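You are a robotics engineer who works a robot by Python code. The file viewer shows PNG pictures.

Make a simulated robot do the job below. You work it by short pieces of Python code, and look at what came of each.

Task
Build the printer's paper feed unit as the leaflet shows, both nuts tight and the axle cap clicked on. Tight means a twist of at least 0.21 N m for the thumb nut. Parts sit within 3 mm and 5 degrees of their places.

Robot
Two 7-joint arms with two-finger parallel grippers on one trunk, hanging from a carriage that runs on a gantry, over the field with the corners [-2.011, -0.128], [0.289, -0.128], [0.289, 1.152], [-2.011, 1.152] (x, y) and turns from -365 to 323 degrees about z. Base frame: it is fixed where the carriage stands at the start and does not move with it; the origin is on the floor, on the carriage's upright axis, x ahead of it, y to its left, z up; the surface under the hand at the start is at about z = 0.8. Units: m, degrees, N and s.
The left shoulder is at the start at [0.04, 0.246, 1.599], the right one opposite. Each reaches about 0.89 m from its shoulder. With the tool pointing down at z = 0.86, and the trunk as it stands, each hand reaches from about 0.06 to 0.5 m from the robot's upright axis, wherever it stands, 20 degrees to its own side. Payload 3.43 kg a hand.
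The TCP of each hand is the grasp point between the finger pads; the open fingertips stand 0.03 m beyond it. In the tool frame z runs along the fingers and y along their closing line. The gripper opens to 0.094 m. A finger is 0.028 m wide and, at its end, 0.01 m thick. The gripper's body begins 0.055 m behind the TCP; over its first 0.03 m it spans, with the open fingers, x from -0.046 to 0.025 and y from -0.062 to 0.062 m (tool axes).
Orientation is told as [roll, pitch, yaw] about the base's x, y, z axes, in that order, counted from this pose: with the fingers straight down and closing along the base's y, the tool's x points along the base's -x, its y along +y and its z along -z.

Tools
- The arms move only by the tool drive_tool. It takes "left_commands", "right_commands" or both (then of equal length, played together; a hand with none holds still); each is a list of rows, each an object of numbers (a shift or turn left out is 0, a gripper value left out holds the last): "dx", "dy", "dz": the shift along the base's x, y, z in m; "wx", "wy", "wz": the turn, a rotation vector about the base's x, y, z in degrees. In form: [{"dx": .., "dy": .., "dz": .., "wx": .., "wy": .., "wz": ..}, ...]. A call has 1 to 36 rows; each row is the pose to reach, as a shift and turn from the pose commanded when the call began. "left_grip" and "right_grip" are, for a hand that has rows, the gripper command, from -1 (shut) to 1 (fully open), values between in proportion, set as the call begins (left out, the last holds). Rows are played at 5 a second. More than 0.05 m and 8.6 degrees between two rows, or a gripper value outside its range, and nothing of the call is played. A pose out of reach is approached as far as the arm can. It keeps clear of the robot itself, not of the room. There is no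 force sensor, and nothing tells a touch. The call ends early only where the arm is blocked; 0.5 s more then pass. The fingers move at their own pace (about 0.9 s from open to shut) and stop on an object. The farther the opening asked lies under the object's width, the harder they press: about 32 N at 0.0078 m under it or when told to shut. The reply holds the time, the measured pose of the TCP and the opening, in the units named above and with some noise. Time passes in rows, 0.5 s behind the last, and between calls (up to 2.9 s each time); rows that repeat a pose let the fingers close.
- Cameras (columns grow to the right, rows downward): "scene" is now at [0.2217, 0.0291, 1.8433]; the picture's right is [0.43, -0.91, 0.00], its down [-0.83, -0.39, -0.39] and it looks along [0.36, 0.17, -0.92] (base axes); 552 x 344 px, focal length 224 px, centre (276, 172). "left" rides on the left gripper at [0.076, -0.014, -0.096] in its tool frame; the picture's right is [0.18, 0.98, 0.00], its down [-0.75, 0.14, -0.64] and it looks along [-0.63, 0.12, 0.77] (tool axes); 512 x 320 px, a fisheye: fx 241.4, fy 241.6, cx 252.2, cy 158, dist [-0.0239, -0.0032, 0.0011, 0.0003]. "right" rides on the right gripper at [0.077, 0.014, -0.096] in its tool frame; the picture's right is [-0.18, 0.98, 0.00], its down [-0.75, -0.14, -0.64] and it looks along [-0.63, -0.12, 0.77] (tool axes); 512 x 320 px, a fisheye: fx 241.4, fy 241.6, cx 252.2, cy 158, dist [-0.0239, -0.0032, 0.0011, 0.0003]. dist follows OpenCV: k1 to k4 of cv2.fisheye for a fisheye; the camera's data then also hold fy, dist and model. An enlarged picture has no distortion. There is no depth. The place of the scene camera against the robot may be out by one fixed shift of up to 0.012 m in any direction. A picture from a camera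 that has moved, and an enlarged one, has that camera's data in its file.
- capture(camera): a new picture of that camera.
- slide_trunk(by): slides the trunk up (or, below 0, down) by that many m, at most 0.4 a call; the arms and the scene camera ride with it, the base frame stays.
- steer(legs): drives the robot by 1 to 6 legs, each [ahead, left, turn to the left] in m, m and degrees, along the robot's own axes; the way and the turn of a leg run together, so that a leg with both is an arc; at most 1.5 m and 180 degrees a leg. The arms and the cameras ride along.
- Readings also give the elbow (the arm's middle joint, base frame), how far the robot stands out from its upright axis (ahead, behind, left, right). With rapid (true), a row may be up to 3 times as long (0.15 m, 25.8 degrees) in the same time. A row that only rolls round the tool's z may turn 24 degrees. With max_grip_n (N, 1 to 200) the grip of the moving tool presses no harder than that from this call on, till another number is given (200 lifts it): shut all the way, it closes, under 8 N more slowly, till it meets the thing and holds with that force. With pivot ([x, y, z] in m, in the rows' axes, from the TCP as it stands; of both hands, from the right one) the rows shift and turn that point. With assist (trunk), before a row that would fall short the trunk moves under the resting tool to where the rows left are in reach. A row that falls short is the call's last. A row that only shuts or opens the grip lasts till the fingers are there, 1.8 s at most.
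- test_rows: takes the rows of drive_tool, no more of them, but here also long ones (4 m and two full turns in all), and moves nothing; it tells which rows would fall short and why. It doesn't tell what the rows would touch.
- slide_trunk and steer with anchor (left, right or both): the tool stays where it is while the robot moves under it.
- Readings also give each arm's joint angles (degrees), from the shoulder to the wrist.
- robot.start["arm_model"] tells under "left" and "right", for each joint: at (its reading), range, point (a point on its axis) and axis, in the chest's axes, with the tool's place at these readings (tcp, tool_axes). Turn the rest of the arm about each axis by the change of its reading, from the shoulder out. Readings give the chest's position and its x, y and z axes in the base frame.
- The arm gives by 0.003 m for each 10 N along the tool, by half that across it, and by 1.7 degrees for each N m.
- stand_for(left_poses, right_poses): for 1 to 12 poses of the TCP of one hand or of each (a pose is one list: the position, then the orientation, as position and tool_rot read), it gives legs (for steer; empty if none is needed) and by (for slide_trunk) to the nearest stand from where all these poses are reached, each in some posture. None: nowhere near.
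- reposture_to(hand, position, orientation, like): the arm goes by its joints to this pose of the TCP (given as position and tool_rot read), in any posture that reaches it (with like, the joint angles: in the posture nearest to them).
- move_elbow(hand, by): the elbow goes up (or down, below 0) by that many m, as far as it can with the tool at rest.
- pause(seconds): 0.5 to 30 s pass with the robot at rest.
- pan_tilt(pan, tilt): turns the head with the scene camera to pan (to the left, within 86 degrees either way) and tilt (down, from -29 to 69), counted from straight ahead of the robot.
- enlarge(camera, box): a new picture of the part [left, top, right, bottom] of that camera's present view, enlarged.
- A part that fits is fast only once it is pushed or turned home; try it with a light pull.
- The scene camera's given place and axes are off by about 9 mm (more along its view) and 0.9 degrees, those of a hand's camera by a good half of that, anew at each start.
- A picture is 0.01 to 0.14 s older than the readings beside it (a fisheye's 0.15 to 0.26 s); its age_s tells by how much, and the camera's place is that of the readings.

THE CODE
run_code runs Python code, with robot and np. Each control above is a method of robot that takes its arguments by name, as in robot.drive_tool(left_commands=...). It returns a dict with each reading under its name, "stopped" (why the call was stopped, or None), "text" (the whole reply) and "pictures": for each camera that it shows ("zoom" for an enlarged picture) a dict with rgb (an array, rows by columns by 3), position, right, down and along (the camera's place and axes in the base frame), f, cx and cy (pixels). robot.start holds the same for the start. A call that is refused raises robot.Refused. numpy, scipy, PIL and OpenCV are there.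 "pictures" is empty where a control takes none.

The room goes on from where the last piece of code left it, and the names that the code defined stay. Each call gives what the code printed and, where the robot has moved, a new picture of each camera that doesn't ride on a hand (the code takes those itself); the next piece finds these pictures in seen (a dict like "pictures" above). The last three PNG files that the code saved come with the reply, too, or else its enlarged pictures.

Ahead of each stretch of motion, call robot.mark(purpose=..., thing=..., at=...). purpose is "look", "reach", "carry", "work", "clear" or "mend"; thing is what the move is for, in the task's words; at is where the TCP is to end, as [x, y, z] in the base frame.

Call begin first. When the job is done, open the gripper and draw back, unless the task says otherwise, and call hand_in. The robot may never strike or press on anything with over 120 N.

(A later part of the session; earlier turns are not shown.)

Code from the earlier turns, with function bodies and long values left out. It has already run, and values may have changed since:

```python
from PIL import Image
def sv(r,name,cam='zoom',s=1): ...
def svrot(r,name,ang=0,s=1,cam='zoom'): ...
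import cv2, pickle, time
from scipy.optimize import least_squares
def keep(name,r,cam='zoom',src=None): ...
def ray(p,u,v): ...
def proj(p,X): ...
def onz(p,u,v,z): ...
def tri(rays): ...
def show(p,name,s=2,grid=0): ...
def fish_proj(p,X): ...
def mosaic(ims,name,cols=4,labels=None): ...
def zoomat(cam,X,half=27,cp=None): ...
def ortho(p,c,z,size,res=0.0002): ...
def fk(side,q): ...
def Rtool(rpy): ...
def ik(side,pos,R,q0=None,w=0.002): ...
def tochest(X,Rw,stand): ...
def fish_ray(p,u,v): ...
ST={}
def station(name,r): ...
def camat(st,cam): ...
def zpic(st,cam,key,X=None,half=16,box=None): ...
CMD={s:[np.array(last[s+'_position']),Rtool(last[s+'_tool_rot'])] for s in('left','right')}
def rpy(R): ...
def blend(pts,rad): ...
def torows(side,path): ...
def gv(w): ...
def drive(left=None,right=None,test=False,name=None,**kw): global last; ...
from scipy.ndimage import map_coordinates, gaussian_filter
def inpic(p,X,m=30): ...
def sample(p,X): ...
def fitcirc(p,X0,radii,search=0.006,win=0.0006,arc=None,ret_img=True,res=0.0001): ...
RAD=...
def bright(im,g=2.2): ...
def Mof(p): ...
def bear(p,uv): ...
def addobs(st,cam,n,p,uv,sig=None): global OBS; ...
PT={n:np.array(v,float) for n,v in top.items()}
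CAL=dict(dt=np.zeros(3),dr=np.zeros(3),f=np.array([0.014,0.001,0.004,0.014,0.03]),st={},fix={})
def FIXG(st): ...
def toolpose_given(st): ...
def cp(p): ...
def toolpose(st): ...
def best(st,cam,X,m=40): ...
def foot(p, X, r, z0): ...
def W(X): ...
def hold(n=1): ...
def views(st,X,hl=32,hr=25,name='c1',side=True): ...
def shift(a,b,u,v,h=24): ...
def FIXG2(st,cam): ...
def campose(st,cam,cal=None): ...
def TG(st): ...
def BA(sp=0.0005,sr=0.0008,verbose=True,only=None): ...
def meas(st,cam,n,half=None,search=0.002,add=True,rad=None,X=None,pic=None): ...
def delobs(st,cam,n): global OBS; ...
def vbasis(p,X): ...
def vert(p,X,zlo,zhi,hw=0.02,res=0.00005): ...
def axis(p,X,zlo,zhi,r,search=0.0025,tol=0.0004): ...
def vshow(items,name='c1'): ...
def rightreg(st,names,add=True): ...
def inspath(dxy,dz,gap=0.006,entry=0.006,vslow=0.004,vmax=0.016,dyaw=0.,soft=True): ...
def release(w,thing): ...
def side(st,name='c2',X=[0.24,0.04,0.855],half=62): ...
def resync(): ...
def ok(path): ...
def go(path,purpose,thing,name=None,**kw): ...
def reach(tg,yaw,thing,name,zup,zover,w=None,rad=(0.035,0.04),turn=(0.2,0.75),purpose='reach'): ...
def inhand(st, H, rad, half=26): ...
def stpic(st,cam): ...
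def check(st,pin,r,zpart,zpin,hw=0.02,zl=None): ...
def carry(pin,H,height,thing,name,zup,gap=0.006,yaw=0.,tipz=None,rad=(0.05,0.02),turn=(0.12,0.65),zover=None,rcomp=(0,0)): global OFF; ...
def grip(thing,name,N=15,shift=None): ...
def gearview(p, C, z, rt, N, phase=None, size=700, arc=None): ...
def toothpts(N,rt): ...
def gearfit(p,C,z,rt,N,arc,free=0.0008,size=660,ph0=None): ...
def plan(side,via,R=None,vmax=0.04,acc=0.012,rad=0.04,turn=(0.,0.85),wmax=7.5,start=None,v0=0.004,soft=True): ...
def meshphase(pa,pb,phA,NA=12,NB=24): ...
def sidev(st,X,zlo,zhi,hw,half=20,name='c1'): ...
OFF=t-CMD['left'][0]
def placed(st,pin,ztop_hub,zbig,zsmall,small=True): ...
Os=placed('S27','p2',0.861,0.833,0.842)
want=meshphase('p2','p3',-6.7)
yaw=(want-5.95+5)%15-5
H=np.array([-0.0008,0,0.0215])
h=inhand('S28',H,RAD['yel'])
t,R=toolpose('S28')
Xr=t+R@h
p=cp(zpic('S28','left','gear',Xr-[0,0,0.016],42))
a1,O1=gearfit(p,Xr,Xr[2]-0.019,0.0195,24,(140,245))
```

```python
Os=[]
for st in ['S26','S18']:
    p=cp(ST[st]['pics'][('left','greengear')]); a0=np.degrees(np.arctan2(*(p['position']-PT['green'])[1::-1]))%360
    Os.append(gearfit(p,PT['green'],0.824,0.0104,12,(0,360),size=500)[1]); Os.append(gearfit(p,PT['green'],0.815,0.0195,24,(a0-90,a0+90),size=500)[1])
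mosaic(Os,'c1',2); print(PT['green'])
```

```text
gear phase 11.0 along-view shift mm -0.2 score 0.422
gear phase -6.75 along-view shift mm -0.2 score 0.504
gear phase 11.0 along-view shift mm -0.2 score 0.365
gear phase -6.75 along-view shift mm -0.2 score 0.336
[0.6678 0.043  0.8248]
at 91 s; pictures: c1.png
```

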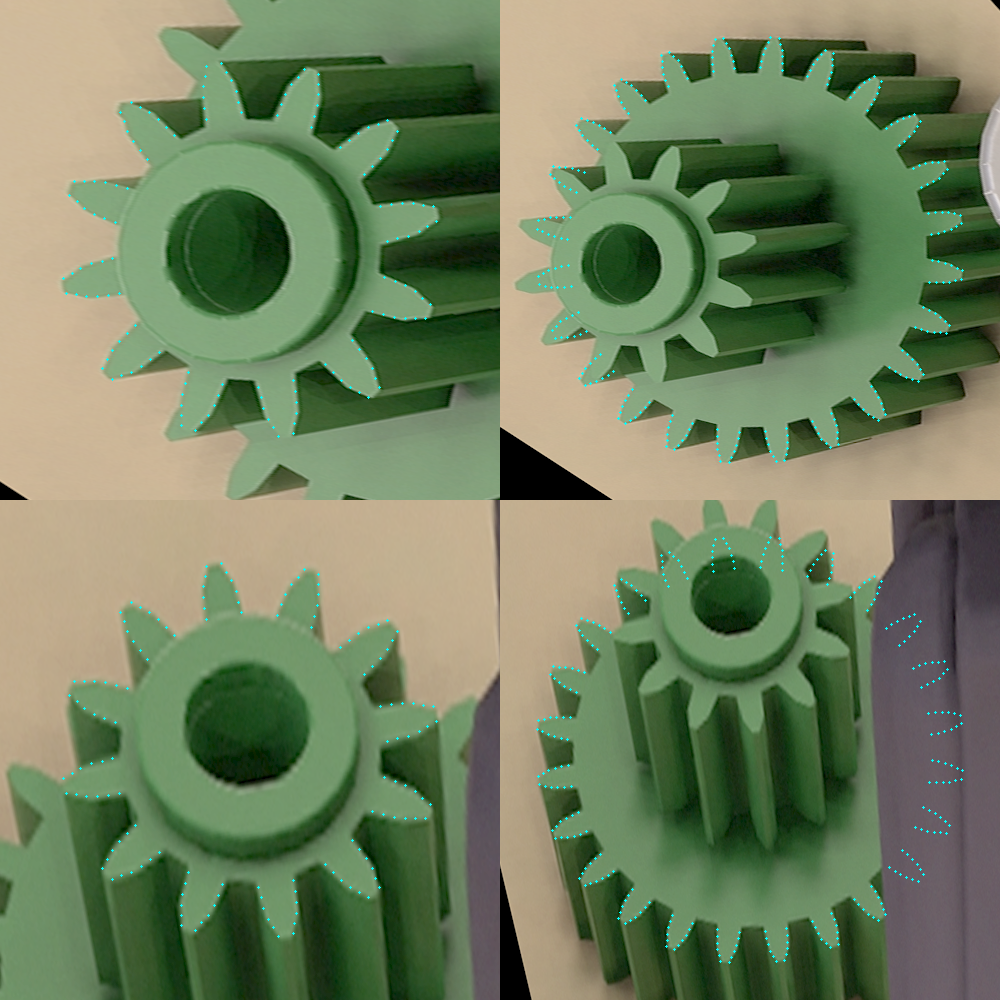

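```python
release(0.038,'yellow gear')
OFF=np.array([-0.0013,0.0004,0.0006])
reach([PT['green'][0],PT['green'][1],0.8472],-4,'green gear','S30',0.945,0.905,rad=(0.025,0.04))
views('S30',PT['green']-[0,0,0.006],hl=50,side=False)
IM=[]; o=meas('S30','left','green',search=0.004); t,R=toolpose('S30'); print('in tool',R.T@(o['X']-t),t)
Image.fromarray(camat('S30','left')['rgb']).resize((1024,640),Image.LANCZOS).save('c2.png')
Os=placed('S30','p3',0.8608,0.8418,0.8508); mosaic(Os,'c3',2)
```

```text
[None] t=91.7 stop=None L=[0.2497 0.0315 0.8831] rot=[-0.1, 0.0, 0.5] w=0.0376 err_mm=[-1.1 -0.5  1.6] err_deg=[-0.4   0.1   0.07] q=[1.4, -2.7, -37.8, 93.9, -11.6, -96.7, 139.9]
    ["left joints allow a turn about the tool's z of: [100.0, -100.0]"]
[S30] t=95.9 stop=None L=[0.6676 0.0424 0.8467] rot=[-0.2, 0.1, -3.6] w=0.0376 err_mm=[-1.5 -0.2  0.1] err_deg=[-0.19  0.11  0.4 ] q=[-8.2, -5.6, 30.7, 101.2, -15.8, -91.2, 71.2]
    ["left joints allow a turn about the tool's z of: [290.0, -180.0]"]
S30 left green [0.6673 0.0431 0.8248] d_mm [-0.49  0.14] [6.73] 0.022
in tool [-0.0003  0.0006  0.0215] [0.6671 0.0427 0.8464]
hub [0.2491 0.0324 0.8608] [0.0057]
side centre [0.2494 0.0321 0.8674] (np.float64(0.0001999999999999346), np.float64(0.01164999999999993))
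gear phase 0.0 along-view shift mm 0.4 score 0.27
gear phase 12.5 along-view shift mm 0.2 score 0.254
gear phase 0.25 along-view shift mm -0.0 score 0.354
gear phase 12.5 along-view shift mm -0.2 score 0.331
at 96 s; pictures: scene, c1.png, c2.png, c3.png
```

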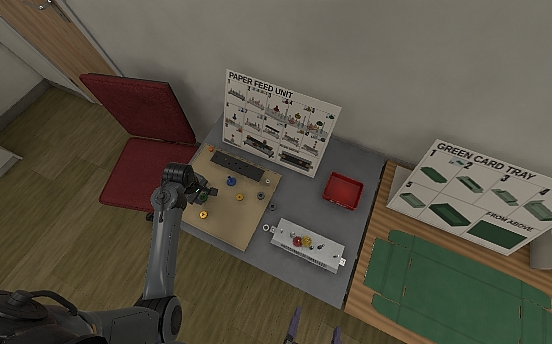

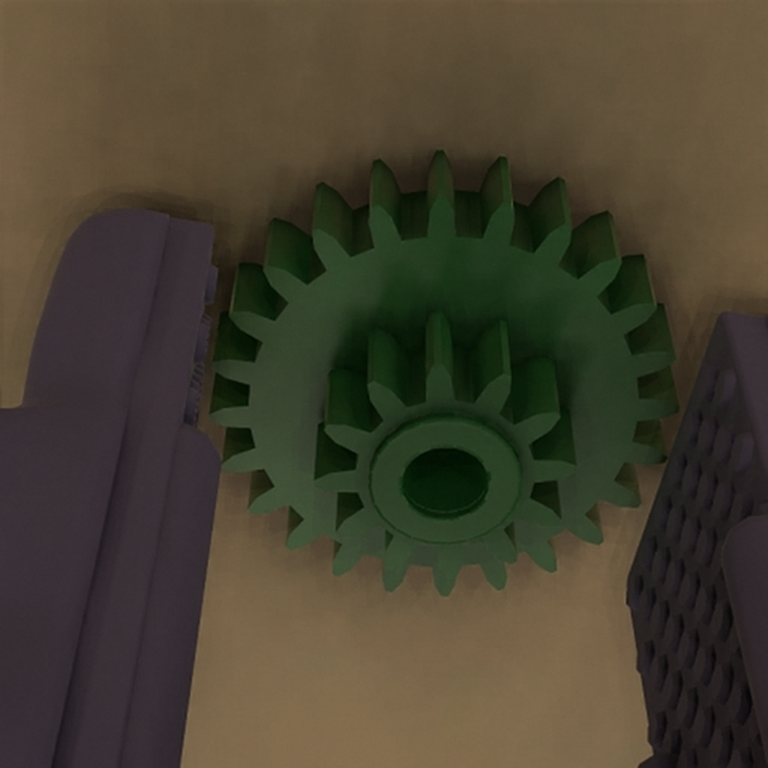

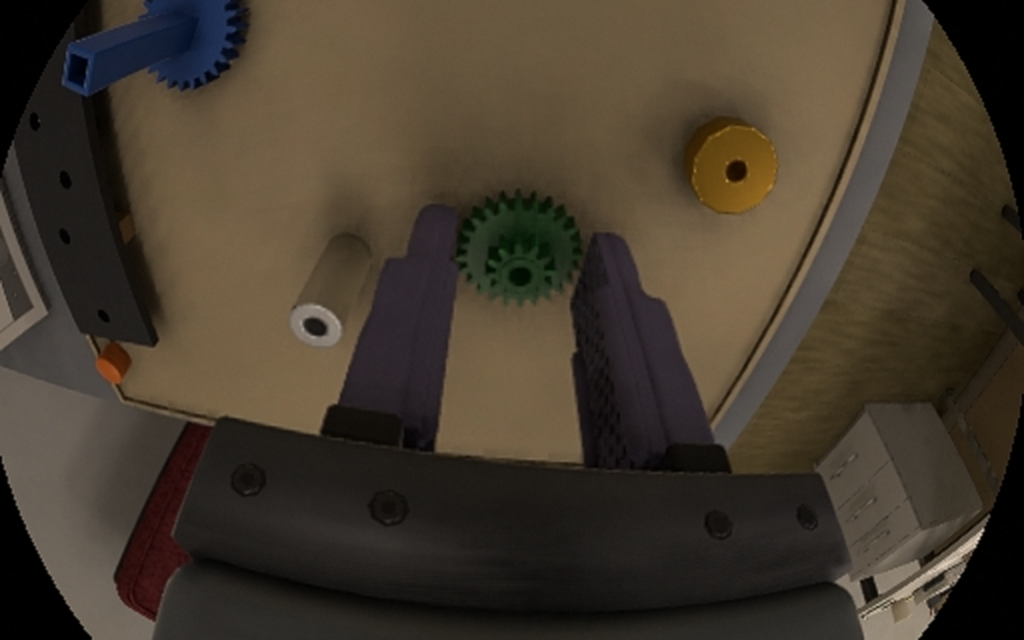

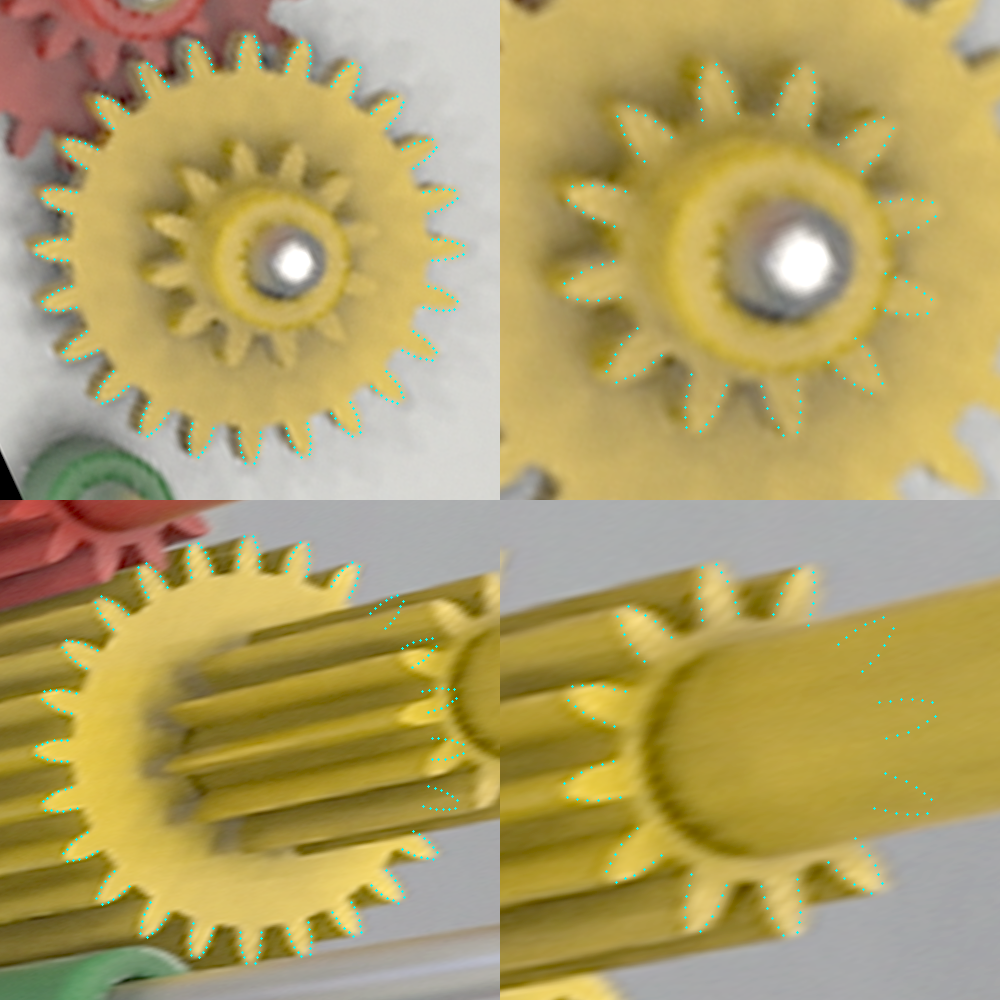

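```python
IM=[]
for n in ['nut1','post1','hA','h1','h2']: meas('S30','left',n,search=0.003,half=20)
zpic('S30','left','cap',PT['cap'],14); zpic('S30','left','nut1full',PT['nut1'],32)
BA(verbose=False); print(CAL['st']['S30'],PT['green'],PT['nut1'],PT['post1'])
t,R=toolpose('S30'); H=R.T@(PT['green']-t); print('top in tool',H,t); OFF=t-CMD['left'][0]; print(OFF)
Os=placed('S30','p2',0.861,0.833,0.842)
grip('green gear','S31'); h=inhand('S31',H*[1,0,1],(0.0034,0.006))
t,R=toolpose('S31'); Xr=t+R@h
p=cp(zpic('S31','left','gear',Xr-[0,0,0.008],44)); aG,O1=gearfit(p,Xr,Xr[2]-0.0099,0.0195,24,(140,245),size=500); aGs,O2=gearfit(p,Xr,Xr[2]-0.001,0.0104,12,(100,250),size=500); print('yaw',rpy(R))
mosaic(IM,'c1',3); mosaic([O1,O2,Os[0]],'c2',3)
```

```text
S30 left nut1 [0.6271 0.0981 0.8197] d_mm [-0.14 -0.05] [6.74] 0.014
S30 left post1 [ 0.6768 -0.0116  0.8436] d_mm [-0.72  0.31] [ 7.08 15.64] 0.027
S30 left hA [ 0.7058 -0.1282  0.8217] d_mm [-0.96  0.83] [7.46] 0.003
S30 left h1 [ 0.6678 -0.1381  0.819 ] d_mm [-0.09 -2.29] [7.65] 0.001
S30 left h2 [ 0.6417 -0.1217  0.8216] d_mm [-0.58  0.71] [7.48] 0.001
BA dt mm [-0.01 -3.39  6.94] [0.22 0.13 0.26] dr deg [ 0.296 -0.002  0.218] cost 35.2 602 []
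[ 0.0002 -0.0001  0.0004 -0.0004 -0.0002  0.0008] [0.6678 0.0431 0.8248] [0.6274 0.0982 0.8196] [ 0.6775 -0.0119  0.8436]
top in tool [-0.0006  0.0007  0.0219] [0.6673 0.0425 0.8467]
[-0.0018 -0.0001  0.0001]
hub [0.2746 0.0444 0.861 ] [0.0054]
side centre [0.2746 0.0446 0.8674] (np.float64(-0.0004500000000000606), np.float64(0.011649999999999931))
gear phase -7.5 along-view shift mm -0.0 score 0.245
gear phase -4.5 along-view shift mm -0.0 score 0.226
gear phase 7.25 along-view shift mm -0.2 score 0.299
gear phase -5.0 along-view shift mm -0.2 score 0.29
[S31] t=97.6 stop=None L=[0.6676 0.0425 0.8467] rot=[-0.2, 0.2, -4.0] w=0.0194 err_mm=[-1.5 -0.1  0.1] err_deg=[-0.19  0.21  0.  ] q=[-8.2, -5.6, 30.8, 101.2, -15.9, -91.3, 70.9]
    ["left joints allow a turn about the tool's z of: [290.0, -180.0]"]
in hand [-1.13  0.05 21.91] [ 6.82 11.52] 0.041
gear phase -6.5 along-view shift mm -0.2 score 0.236
gear phase 11.0 along-view shift mm -0.0 score 0.329
yaw [-0.1548  0.1329 -4.0181]
at 98 s; pictures: scene, c1.png, c2.png
```

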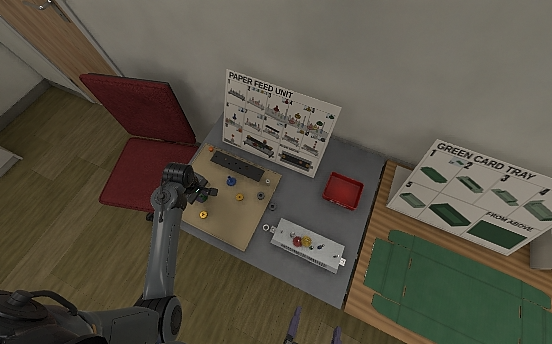

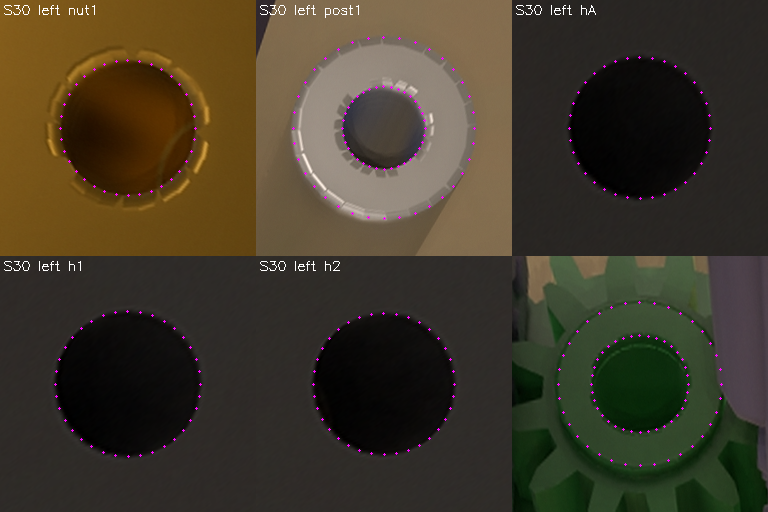

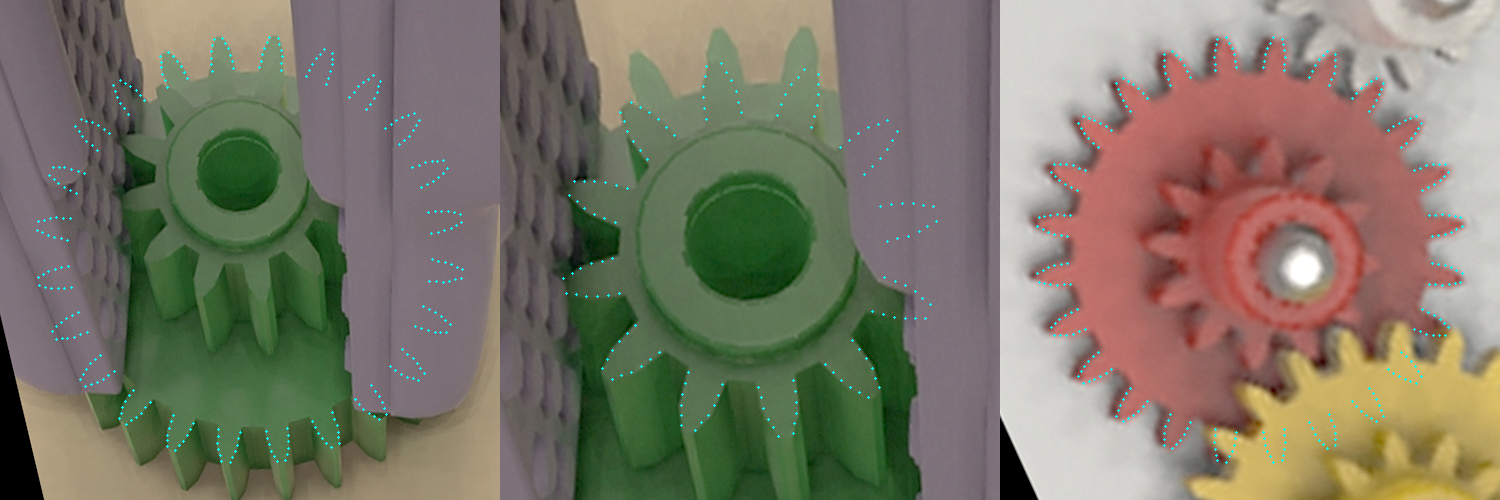

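```python
sidev('S31',PT['p3']+[0.008,0,0],0.812,0.875,0.048,half=25)
want=meshphase('p3','p4',12.5); ph_tool=-6.6+4.0; yaw=(want-ph_tool+7.5)%15-7.5; print(want,yaw)
ps_=cp(zpic('S31','scene','mesh',[0.26,0.038,0.842],10)); Image.fromarray(bright(ortho(ps_,[0.262,0.038],0.842,0.05,0.00007))).save('c2.png')
```

```text
6.014207572941643 -6.385792427058355
at 98 s; pictures: c1.png, c2.png
```

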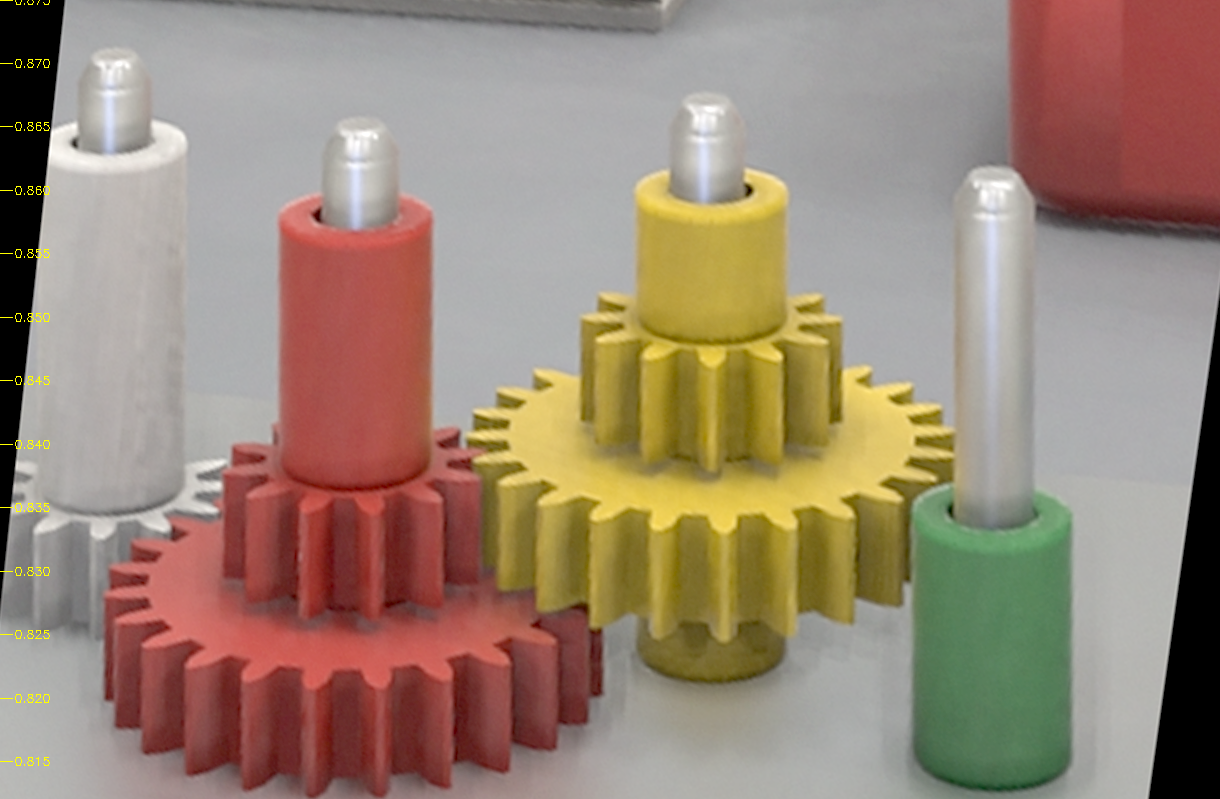

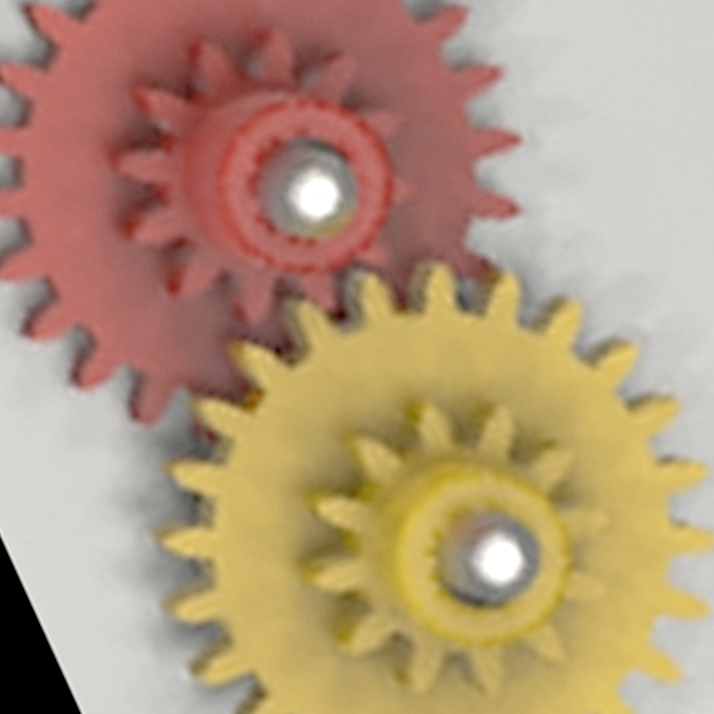

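```python
H=np.array([-0.0011,0,0.0219]); OFFP=np.array([-0.0014,0.0003,0.001])
carry('p4',H,0.018,'green gear','S32',0.94,gap=0.006,yaw=yaw,rcomp=(0.4,0.0))
IM=[]; h=inhand('S32',H,(0.0034,0.006))
t,R=toolpose('S32'); Xr=t+R@h
p=cp(zpic('S32','left','gear',Xr-[0,0,0.008],44)); a1,O1=gearfit(p,Xr,Xr[2]-0.0099,0.0195,24,(140,245)); Image.fromarray(O1).save('c2.png')
d=check('S32','p4',0.0193,(0.875,0.881),(0.850,0.862),zl=(0.835,0.841),hw=0.024)
def pinlat(st,pin,z0,z1,half=30):
    p=cp(zpic(st,'left','ax'+pin,[PT[pin][0],PT[pin][1],(z0+z1)/2],half)); a=axis(p,PT[pin],z0,z1,0.003); print('left view of',pin,np.round(a,5),vbasis(p,PT[pin])[0]); return p,a
p,a=pinlat('S32','p5',0.860,0.875); vshow([(p,PT['p5'],0.84,0.92,0.02,[(a[0]-a[1]/2,.85,.9),(a[0]+a[1]/2,.85,.9)])],'c3')
```

```text
[S32] t=101.9 stop=None L=[0.2247 0.0444 0.9132] rot=[0.2, 0.2, -6.2] w=0.0189 err_mm=[-0.8  0.1  0.9] err_deg=[-0.18  0.18  0.19] q=[1.4, -5.7, -38.8, 96.5, -16.4, -101.6, 139.1]
    ["left joints allow a turn about the tool's z of: [40.0, -90.0]"]
in hand [-1.08  0.05 21.9 ] [ 7.18 11.46] 0.035
gear phase 6.0 along-view shift mm -0.2 score 0.262
side: pin [-0.      0.0059] part [0.0008 0.0383]  left: pin [-0.0015  0.0056] part(pred) 0.00038
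move by mm [0.55 2.02] | by readings [0.19 0.41] tool [0.2239 0.0441 0.9129]
left view of p5 [0.0006 0.006 ] [-0.0458 -0.9989  0.    ]
at 102 s; pictures: scene, c2.png, c1.png, c3.png
```

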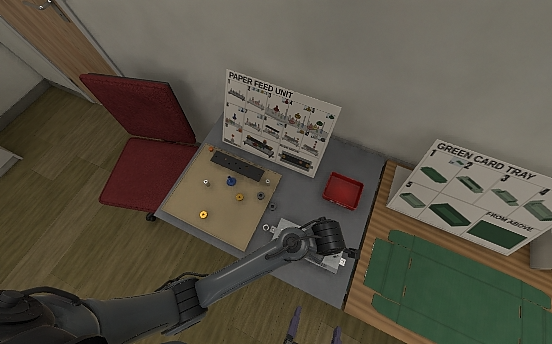

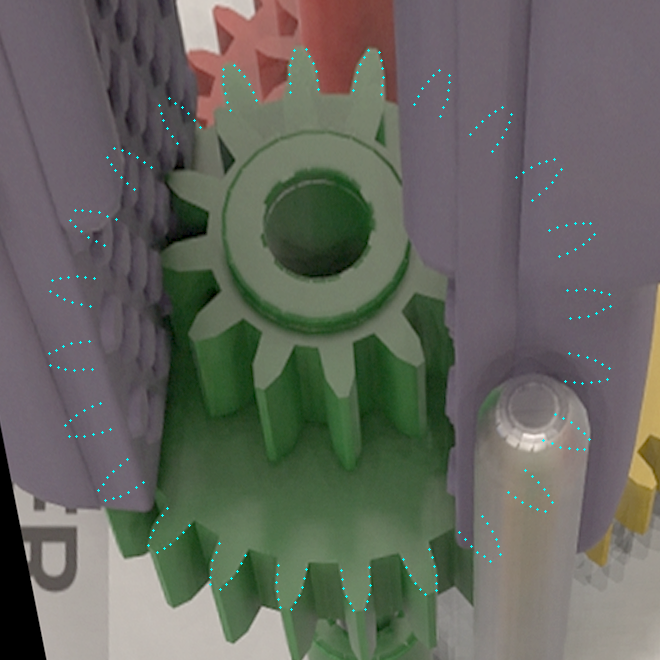

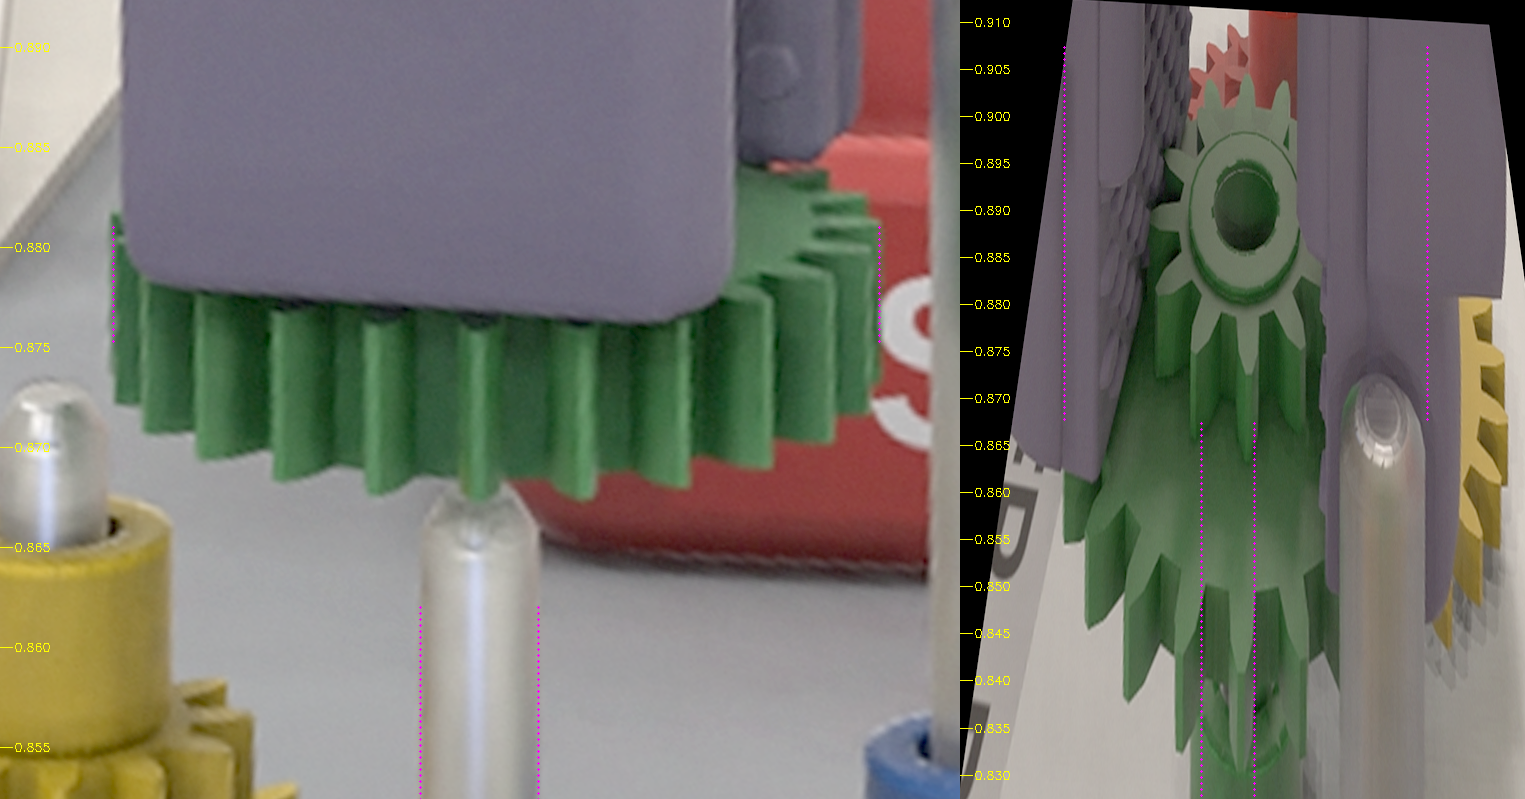

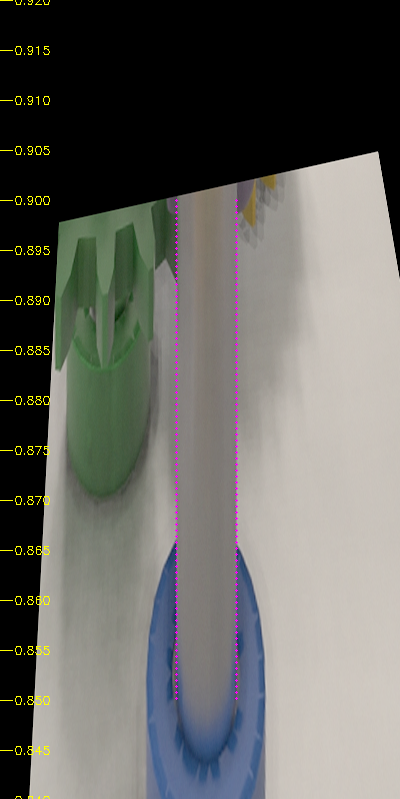

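```python
go(inspath([0.0008,-0.0001],0.0301,gap=0.0056,vmax=0.005),'carry','green gear','S33')
sidev('S33',PT['p4']+[0.004,0,0],0.815,0.875,0.046,half=24)
# meanwhile: measure the blue gear from stored pictures
def sqfit(p,X0,side,ang0,search=0.002,sides=None,size=256):
    # fit concentric square edges; ang = direction of a face normal (deg)
    z=X0[2]; S_=list(side); c=np.array(X0[:2],float); ang=ang0
    for w in(search,0.0008,0.0004):
        P=[];idx=[];wt=[]
        for k,sd in enumerate(S_):
            for f in range(4):
                a=np.radians(ang+90*f); n=np.array([np.cos(a),np.sin(a)]); e=np.array([-n[1],n[0]])
                u=np.linspace(-0.33,0.33,12)*sd; t=sd/2+np.arange(-w-0.0003,w+0.0003,0.00003)
                G2=c+u[:,None,None]*e+t[None,:,None]*n; V=gaussian_filter(np.log(sample(p,np.dstack([G2,np.full(G2.shape[:2],z)]))+10),(0.7,3,0),order=(0,1,0),mode='nearest'); G=np.linalg.norm(V,axis=-1); G[:,:10]=0;G[:,-10:]=0
                j=G.argmax(1); P.append(G2[np.arange(12),j]); idx+=[(k,f)]*12; wt.append(G.max(1))
        P=np.vstack(P);idx=np.array(idx);wt=np.concatenate(wt);wt=np.clip(wt/np.median(wt),0,1)
        def f_(x):
            a=np.radians(x[2]*1000+90*idx[:,1]); return (((P-x[:2])*np.c_[np.cos(a),np.sin(a)]).sum(1)-x[3:][idx[:,0]]/2)*1000*wt
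        s=least_squares(f_,np.r_[c,ang/1000,S_],loss='cauchy',f_scale=0.1,x_scale=1e-3); c=s.x[:2];ang=s.x[2]*1000;S_=list(s.x[3:])
    sz=max(S_)*1.5+0.004; rs=sz/size; O=bright(ortho(p,c,z,sz+rs/2,rs)).copy()
    for sd in S_:
        for f in range(4):
            a=np.radians(ang+90*f)
            for u in np.linspace(-.5,.5,9): x,y=sd/2*np.cos(a)-u*sd*np.sin(a),sd/2*np.sin(a)+u*sd*np.cos(a); cv2.circle(O,(int(round(size/2-.5-y/rs)),int(round(size/2-.5-x/rs))),1,(255,0,255),-1)
    return dict(X=np.r_[c,z],ang=ang,side=np.array(S_),mad=float(np.median(np.abs(s.fun))),uv=proj(p,np.r_[c,z]),img=O)
ims=[]
for st,key in(('S10','bluegear'),('S18','bluegear'),('S1','blue'),('S0','blue')):
    p=cp(ST[st]['pics'][('left',key)]); ims.append(bright(ortho(p,[0.600,-0.0605],0.858,0.04+1e-5,0.0001)))
mosaic(ims,'c2',4)
```

```text
[S33] t=104.1 stop=None L=[0.225  0.0443 0.8837] rot=[0.2, 0.2, -6.2] w=0.0189 err_mm=[-1.3  0.1  1.5] err_deg=[-0.18  0.18  0.19] q=[2.0, -4.4, -39.8, 92.1, -15.6, -96.8, 139.4]
    ["left joints allow a turn about the tool's z of: [80.0, -100.0]"]
at 104 s; pictures: scene, c1.png, c2.png
```

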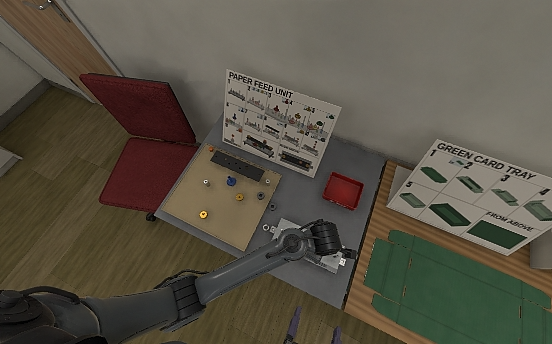

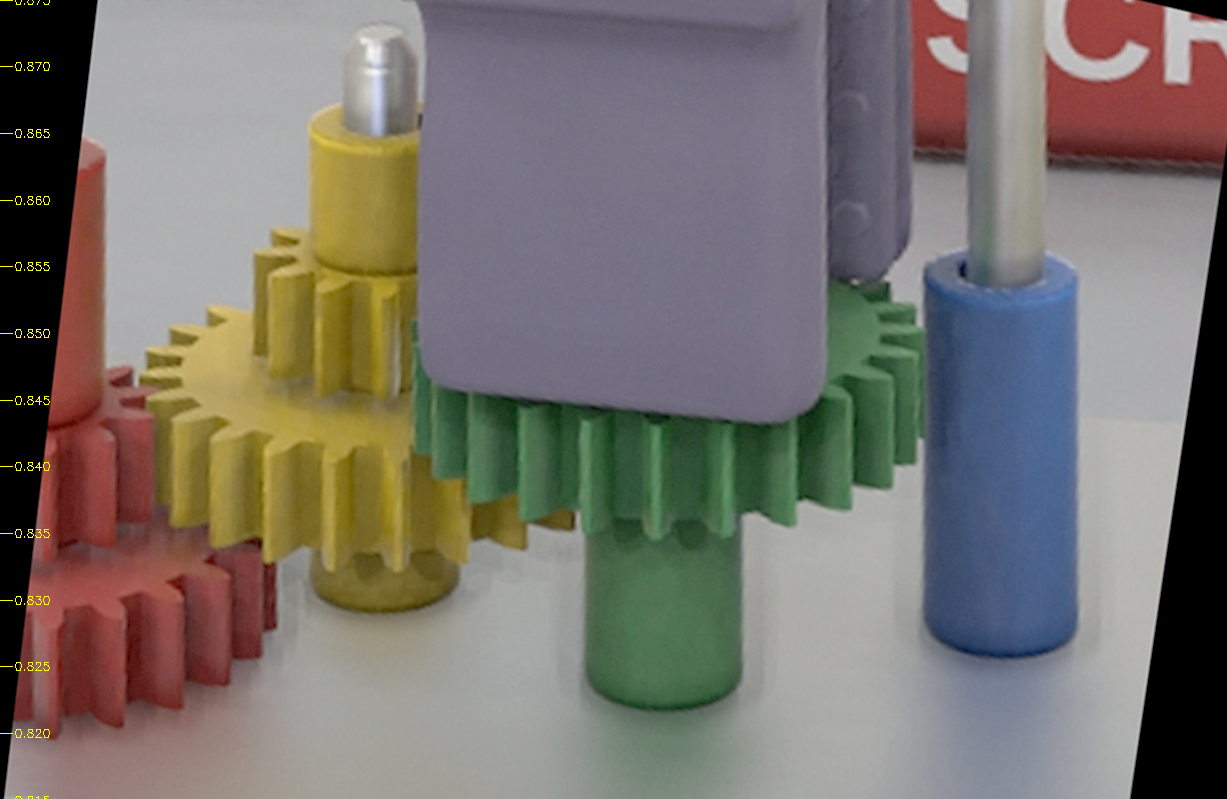

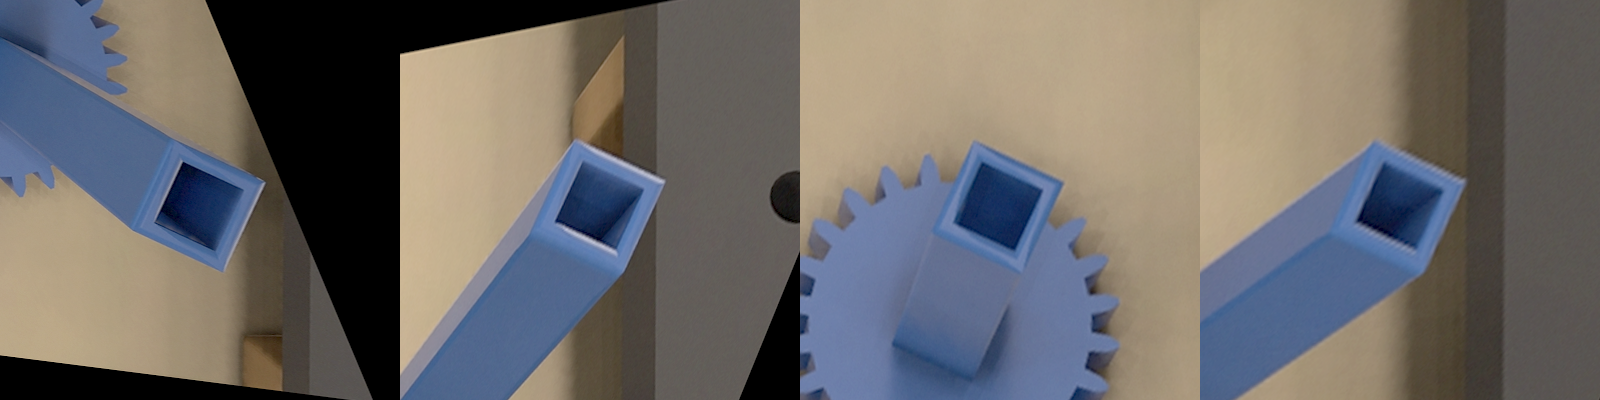

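```python
for st,key in(('S10','bluegear'),('S18','bluegear'),('S1','blue'),('S0','blue')):
    p=cp(ST[st]['pics'][('left',key)]); o=sqfit(p,[0.5993,-0.0604,0.858],[0.0068],-24.5,search=0.0008); print(st,o['X'],round(o['ang'],1),o['side'],round(o['mad'],3)); addobs(st,'left','blue',p,o['uv'],0.0005)
PT['blue']=np.array([0.5993,-0.0604,0.858]); BA(verbose=False); print(PT['blue'])
release(0.034,'green gear')
OFF=np.array([-0.0013,0.0002,0.0004])
reach([PT['blue'][0],PT['blue'][1],0.856],-24.5,'blue gear','S34',0.945,0.925,rad=(0.025,0.025))
views('S34',PT['blue']-[0,0,0.022],hl=56,side=False)
p=cp(zpic('S34','left','bt',PT['blue'],18)); o=sqfit(p,PT['blue'],[0.0068],-24.5,search=0.0015); t,R=toolpose('S34'); print(o['X'],o['ang'],o['side'],'in tool',R.T@(o['X']-t),t); addobs('S34','left','blue',p,o['uv'],0.0004)
Image.fromarray(camat('S34','left')['rgb']).resize((1024,640),Image.LANCZOS).save('c2.png')
Os=placed('S34','p4',0.861,0.851,0.860); mosaic(Os+[cv2.resize(o['img'],(500,500))],'c3',3)
```

```text
S10 [ 0.5993 -0.0604  0.858 ] -24.6 [0.0068] 0.015
S18 [ 0.5995 -0.0605  0.858 ] -24.7 [0.0067] 0.015
S1 [ 0.5993 -0.0603  0.858 ] -24.7 [0.0067] 0.009
S0 [ 0.5994 -0.0605  0.858 ] -25.0 [0.0065] 0.035
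BA dt mm [-0.   -3.39  6.94] [0.22 0.12 0.26] dr deg [ 0.298 -0.003  0.219] cost 35.3 614 []
[ 0.5994 -0.0604  0.8581]
[None] t=104.9 stop=None L=[0.225  0.0443 0.8837] rot=[0.2, 0.2, -6.2] w=0.0342 err_mm=[-1.3  0.1  1.5] err_deg=[-0.18  0.18  0.19] q=[2.0, -4.4, -39.8, 92.1, -15.6, -96.8, 139.4]
    ["left joints allow a turn about the tool's z of: [80.0, -100.0]"]
[S34] t=109.0 stop=None L=[ 0.5987 -0.061   0.8557] rot=[-0.2, 0.1, -24.4] w=0.0342 err_mm=[-2.  -0.4  0.1] err_deg=[-0.14  0.17  0.1 ] q=[4.1, -0.1, 17.9, 88.3, -28.4, -92.5, 76.4]
    ["left joints allow a turn about the tool's z of: [300.0, -190.0]"]
[ 0.6003 -0.0602  0.8581] -24.752512873711513 [0.0083] in tool [-0.0018  0.0016 -0.0024] [ 0.598  -0.061   0.8557]
hub [0.2246 0.0446 0.861 ] [0.006]
side centre [0.2249 0.0445 0.8673] (np.float64(0.00024999999999993344), np.float64(0.011649999999999928))
gear phase 5.0 along-view shift mm 0.4 score 0.21
gear phase 7.0 along-view shift mm 0.4 score 0.255
gear phase 5.5 along-view shift mm -0.2 score 0.32
gear phase 7.5 along-view shift mm -0.2 score 0.306
at 109 s; pictures: scene, c1.png, c2.png, c3.png
```

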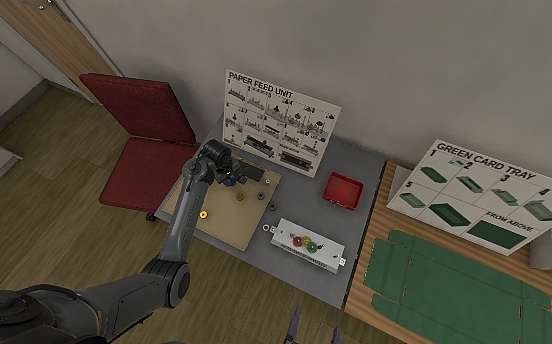

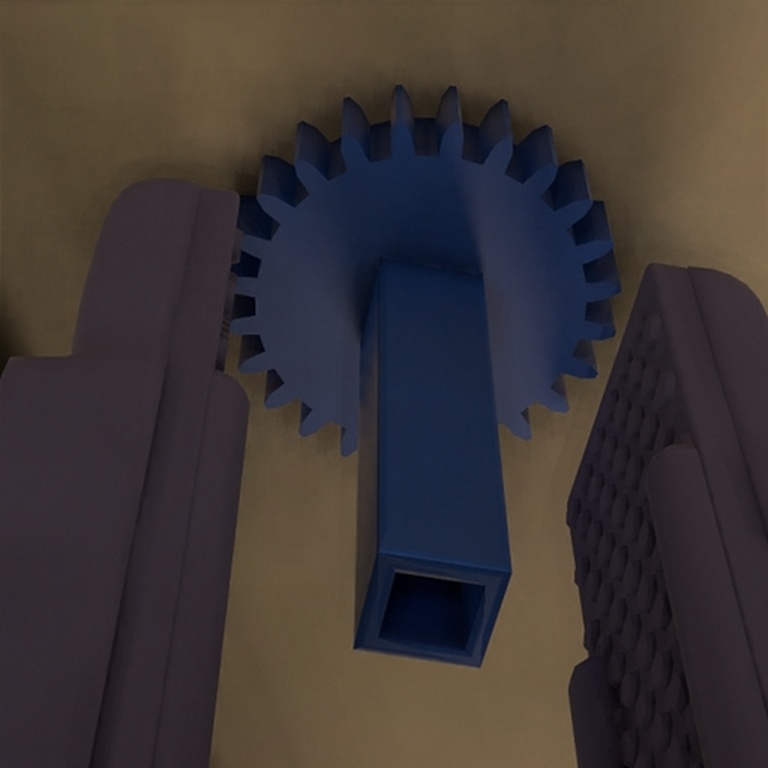

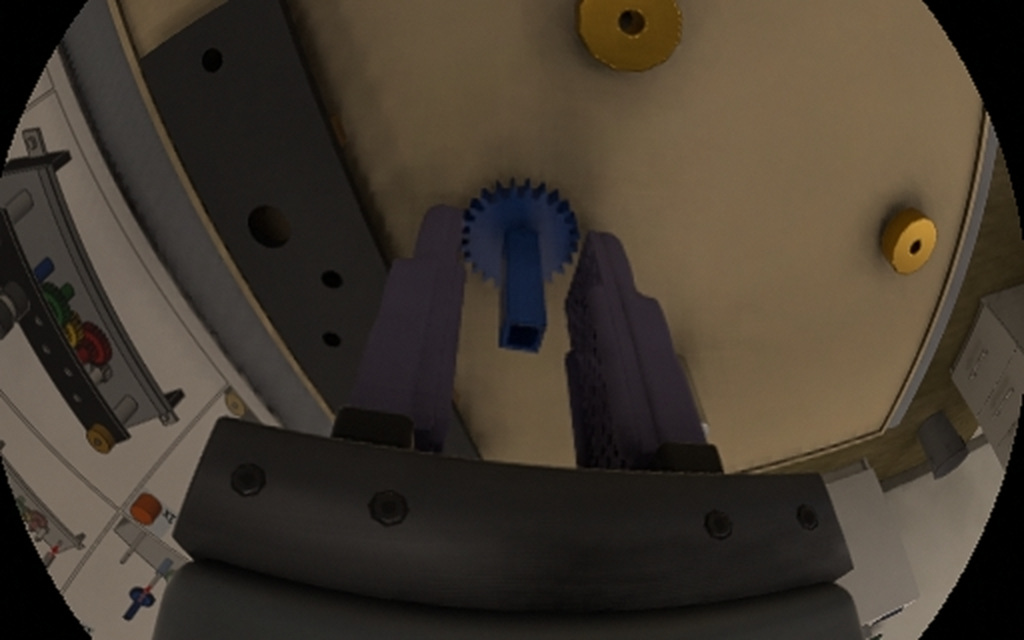

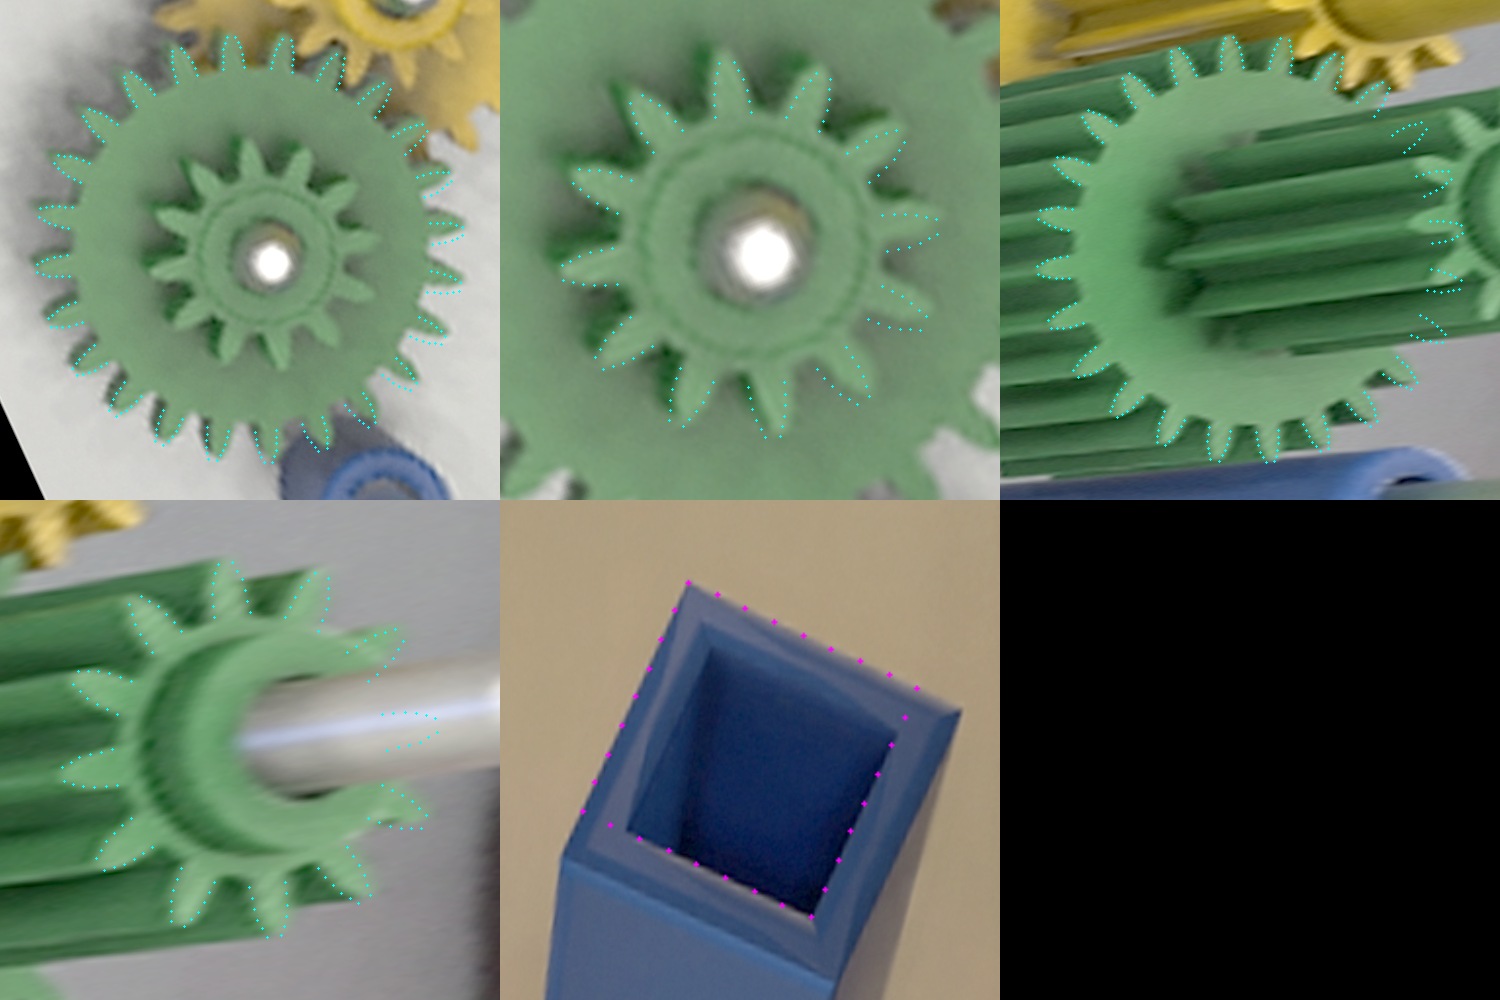

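```python
p=cp(ST['S34']['pics'][('left','bt')]); o=sqfit(p,[0.5996,-0.0609,0.8581],[0.0068,0.0099],-24.6,search=0.0005); print(o['X'],o['ang'],o['side']); addobs('S34','left','blue',p,o['uv'],0.0004); IM=[o['img']]
for n in ['nut1','h3','h4','h5','hB']: meas('S34','left',n,search=0.003,half=26 if n=='h5' else 18)
BA(verbose=False); print(CAL['st']['S34'])
t,R=toolpose('S34'); H=R.T@(PT['blue']-t); print('top in tool',H,t); OFF=t-CMD['left'][0]; print(OFF)
grip('blue gear','S35',N=20)
t,R=toolpose('S35'); Xr=t+R@(H*[1,0,1])
p=cp(zpic('S35','left','gear',Xr-[0,0,0.036],44)); aB,O1=gearfit(p,Xr,Xr[2]-0.043,0.0195,24,(105,235),size=500,free=0.0016); print('yaw',rpy(R))
mosaic(IM,'c1',3); Image.fromarray(O1).save('c2.png'); views('S35',PT['blue']-[0,0,0.022],hl=56,side=False,name='c3')
```

```text
[ 0.5993 -0.0607  0.8581] -24.8229323494397 [0.0067 0.01  ]
S34 left nut1 [0.6274 0.0983 0.8196] d_mm [0.06 0.11] [6.76] 0.024
S34 left h3 [ 0.6174 -0.135   0.8216] d_mm [-0.19 -0.37] [7.52] 0.002
S34 left h4 [ 0.593  -0.1225  0.8216] d_mm [-0.15 -0.34] [7.53] 0.002
S34 left h5 [ 0.5683 -0.1347  0.8216] d_mm [-0.18 -0.35] [15.88] 0.013
S34 left hB [ 0.5116 -0.1282  0.8215] d_mm [-0.28 -0.36] [7.55] 0.002
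BA dt mm [ 0.01 -3.37  6.94] [0.22 0.12 0.26] dr deg [ 0.303 -0.008  0.223] cost 36.3 638 []
[ 0.0002  0.0002 -0.0002 -0.0004 -0.      0.0002]
top in tool [-0.0008  0.0007 -0.0026] [ 0.5983 -0.0607  0.8556]
[-0.0024 -0.0002 -0.    ]
[S35] t=110.6 stop=None L=[ 0.5985 -0.0606  0.8557] rot=[-0.2, 0.1, -24.4] w=0.0095 err_mm=[-2.2 -0.   0.1] err_deg=[-0.14  0.17  0.1 ] q=[4.0, 0.0, 17.8, 88.3, -28.4, -92.4, 76.4]
    ["left joints allow a turn about the tool's z of: [300.0, -190.0]"]
gear phase -6.75 along-view shift mm 0.2 score 0.282
yaw [ -0.0337   0.106  -24.3107]
at 111 s; pictures: scene, c1.png, c2.png, c3.png
```

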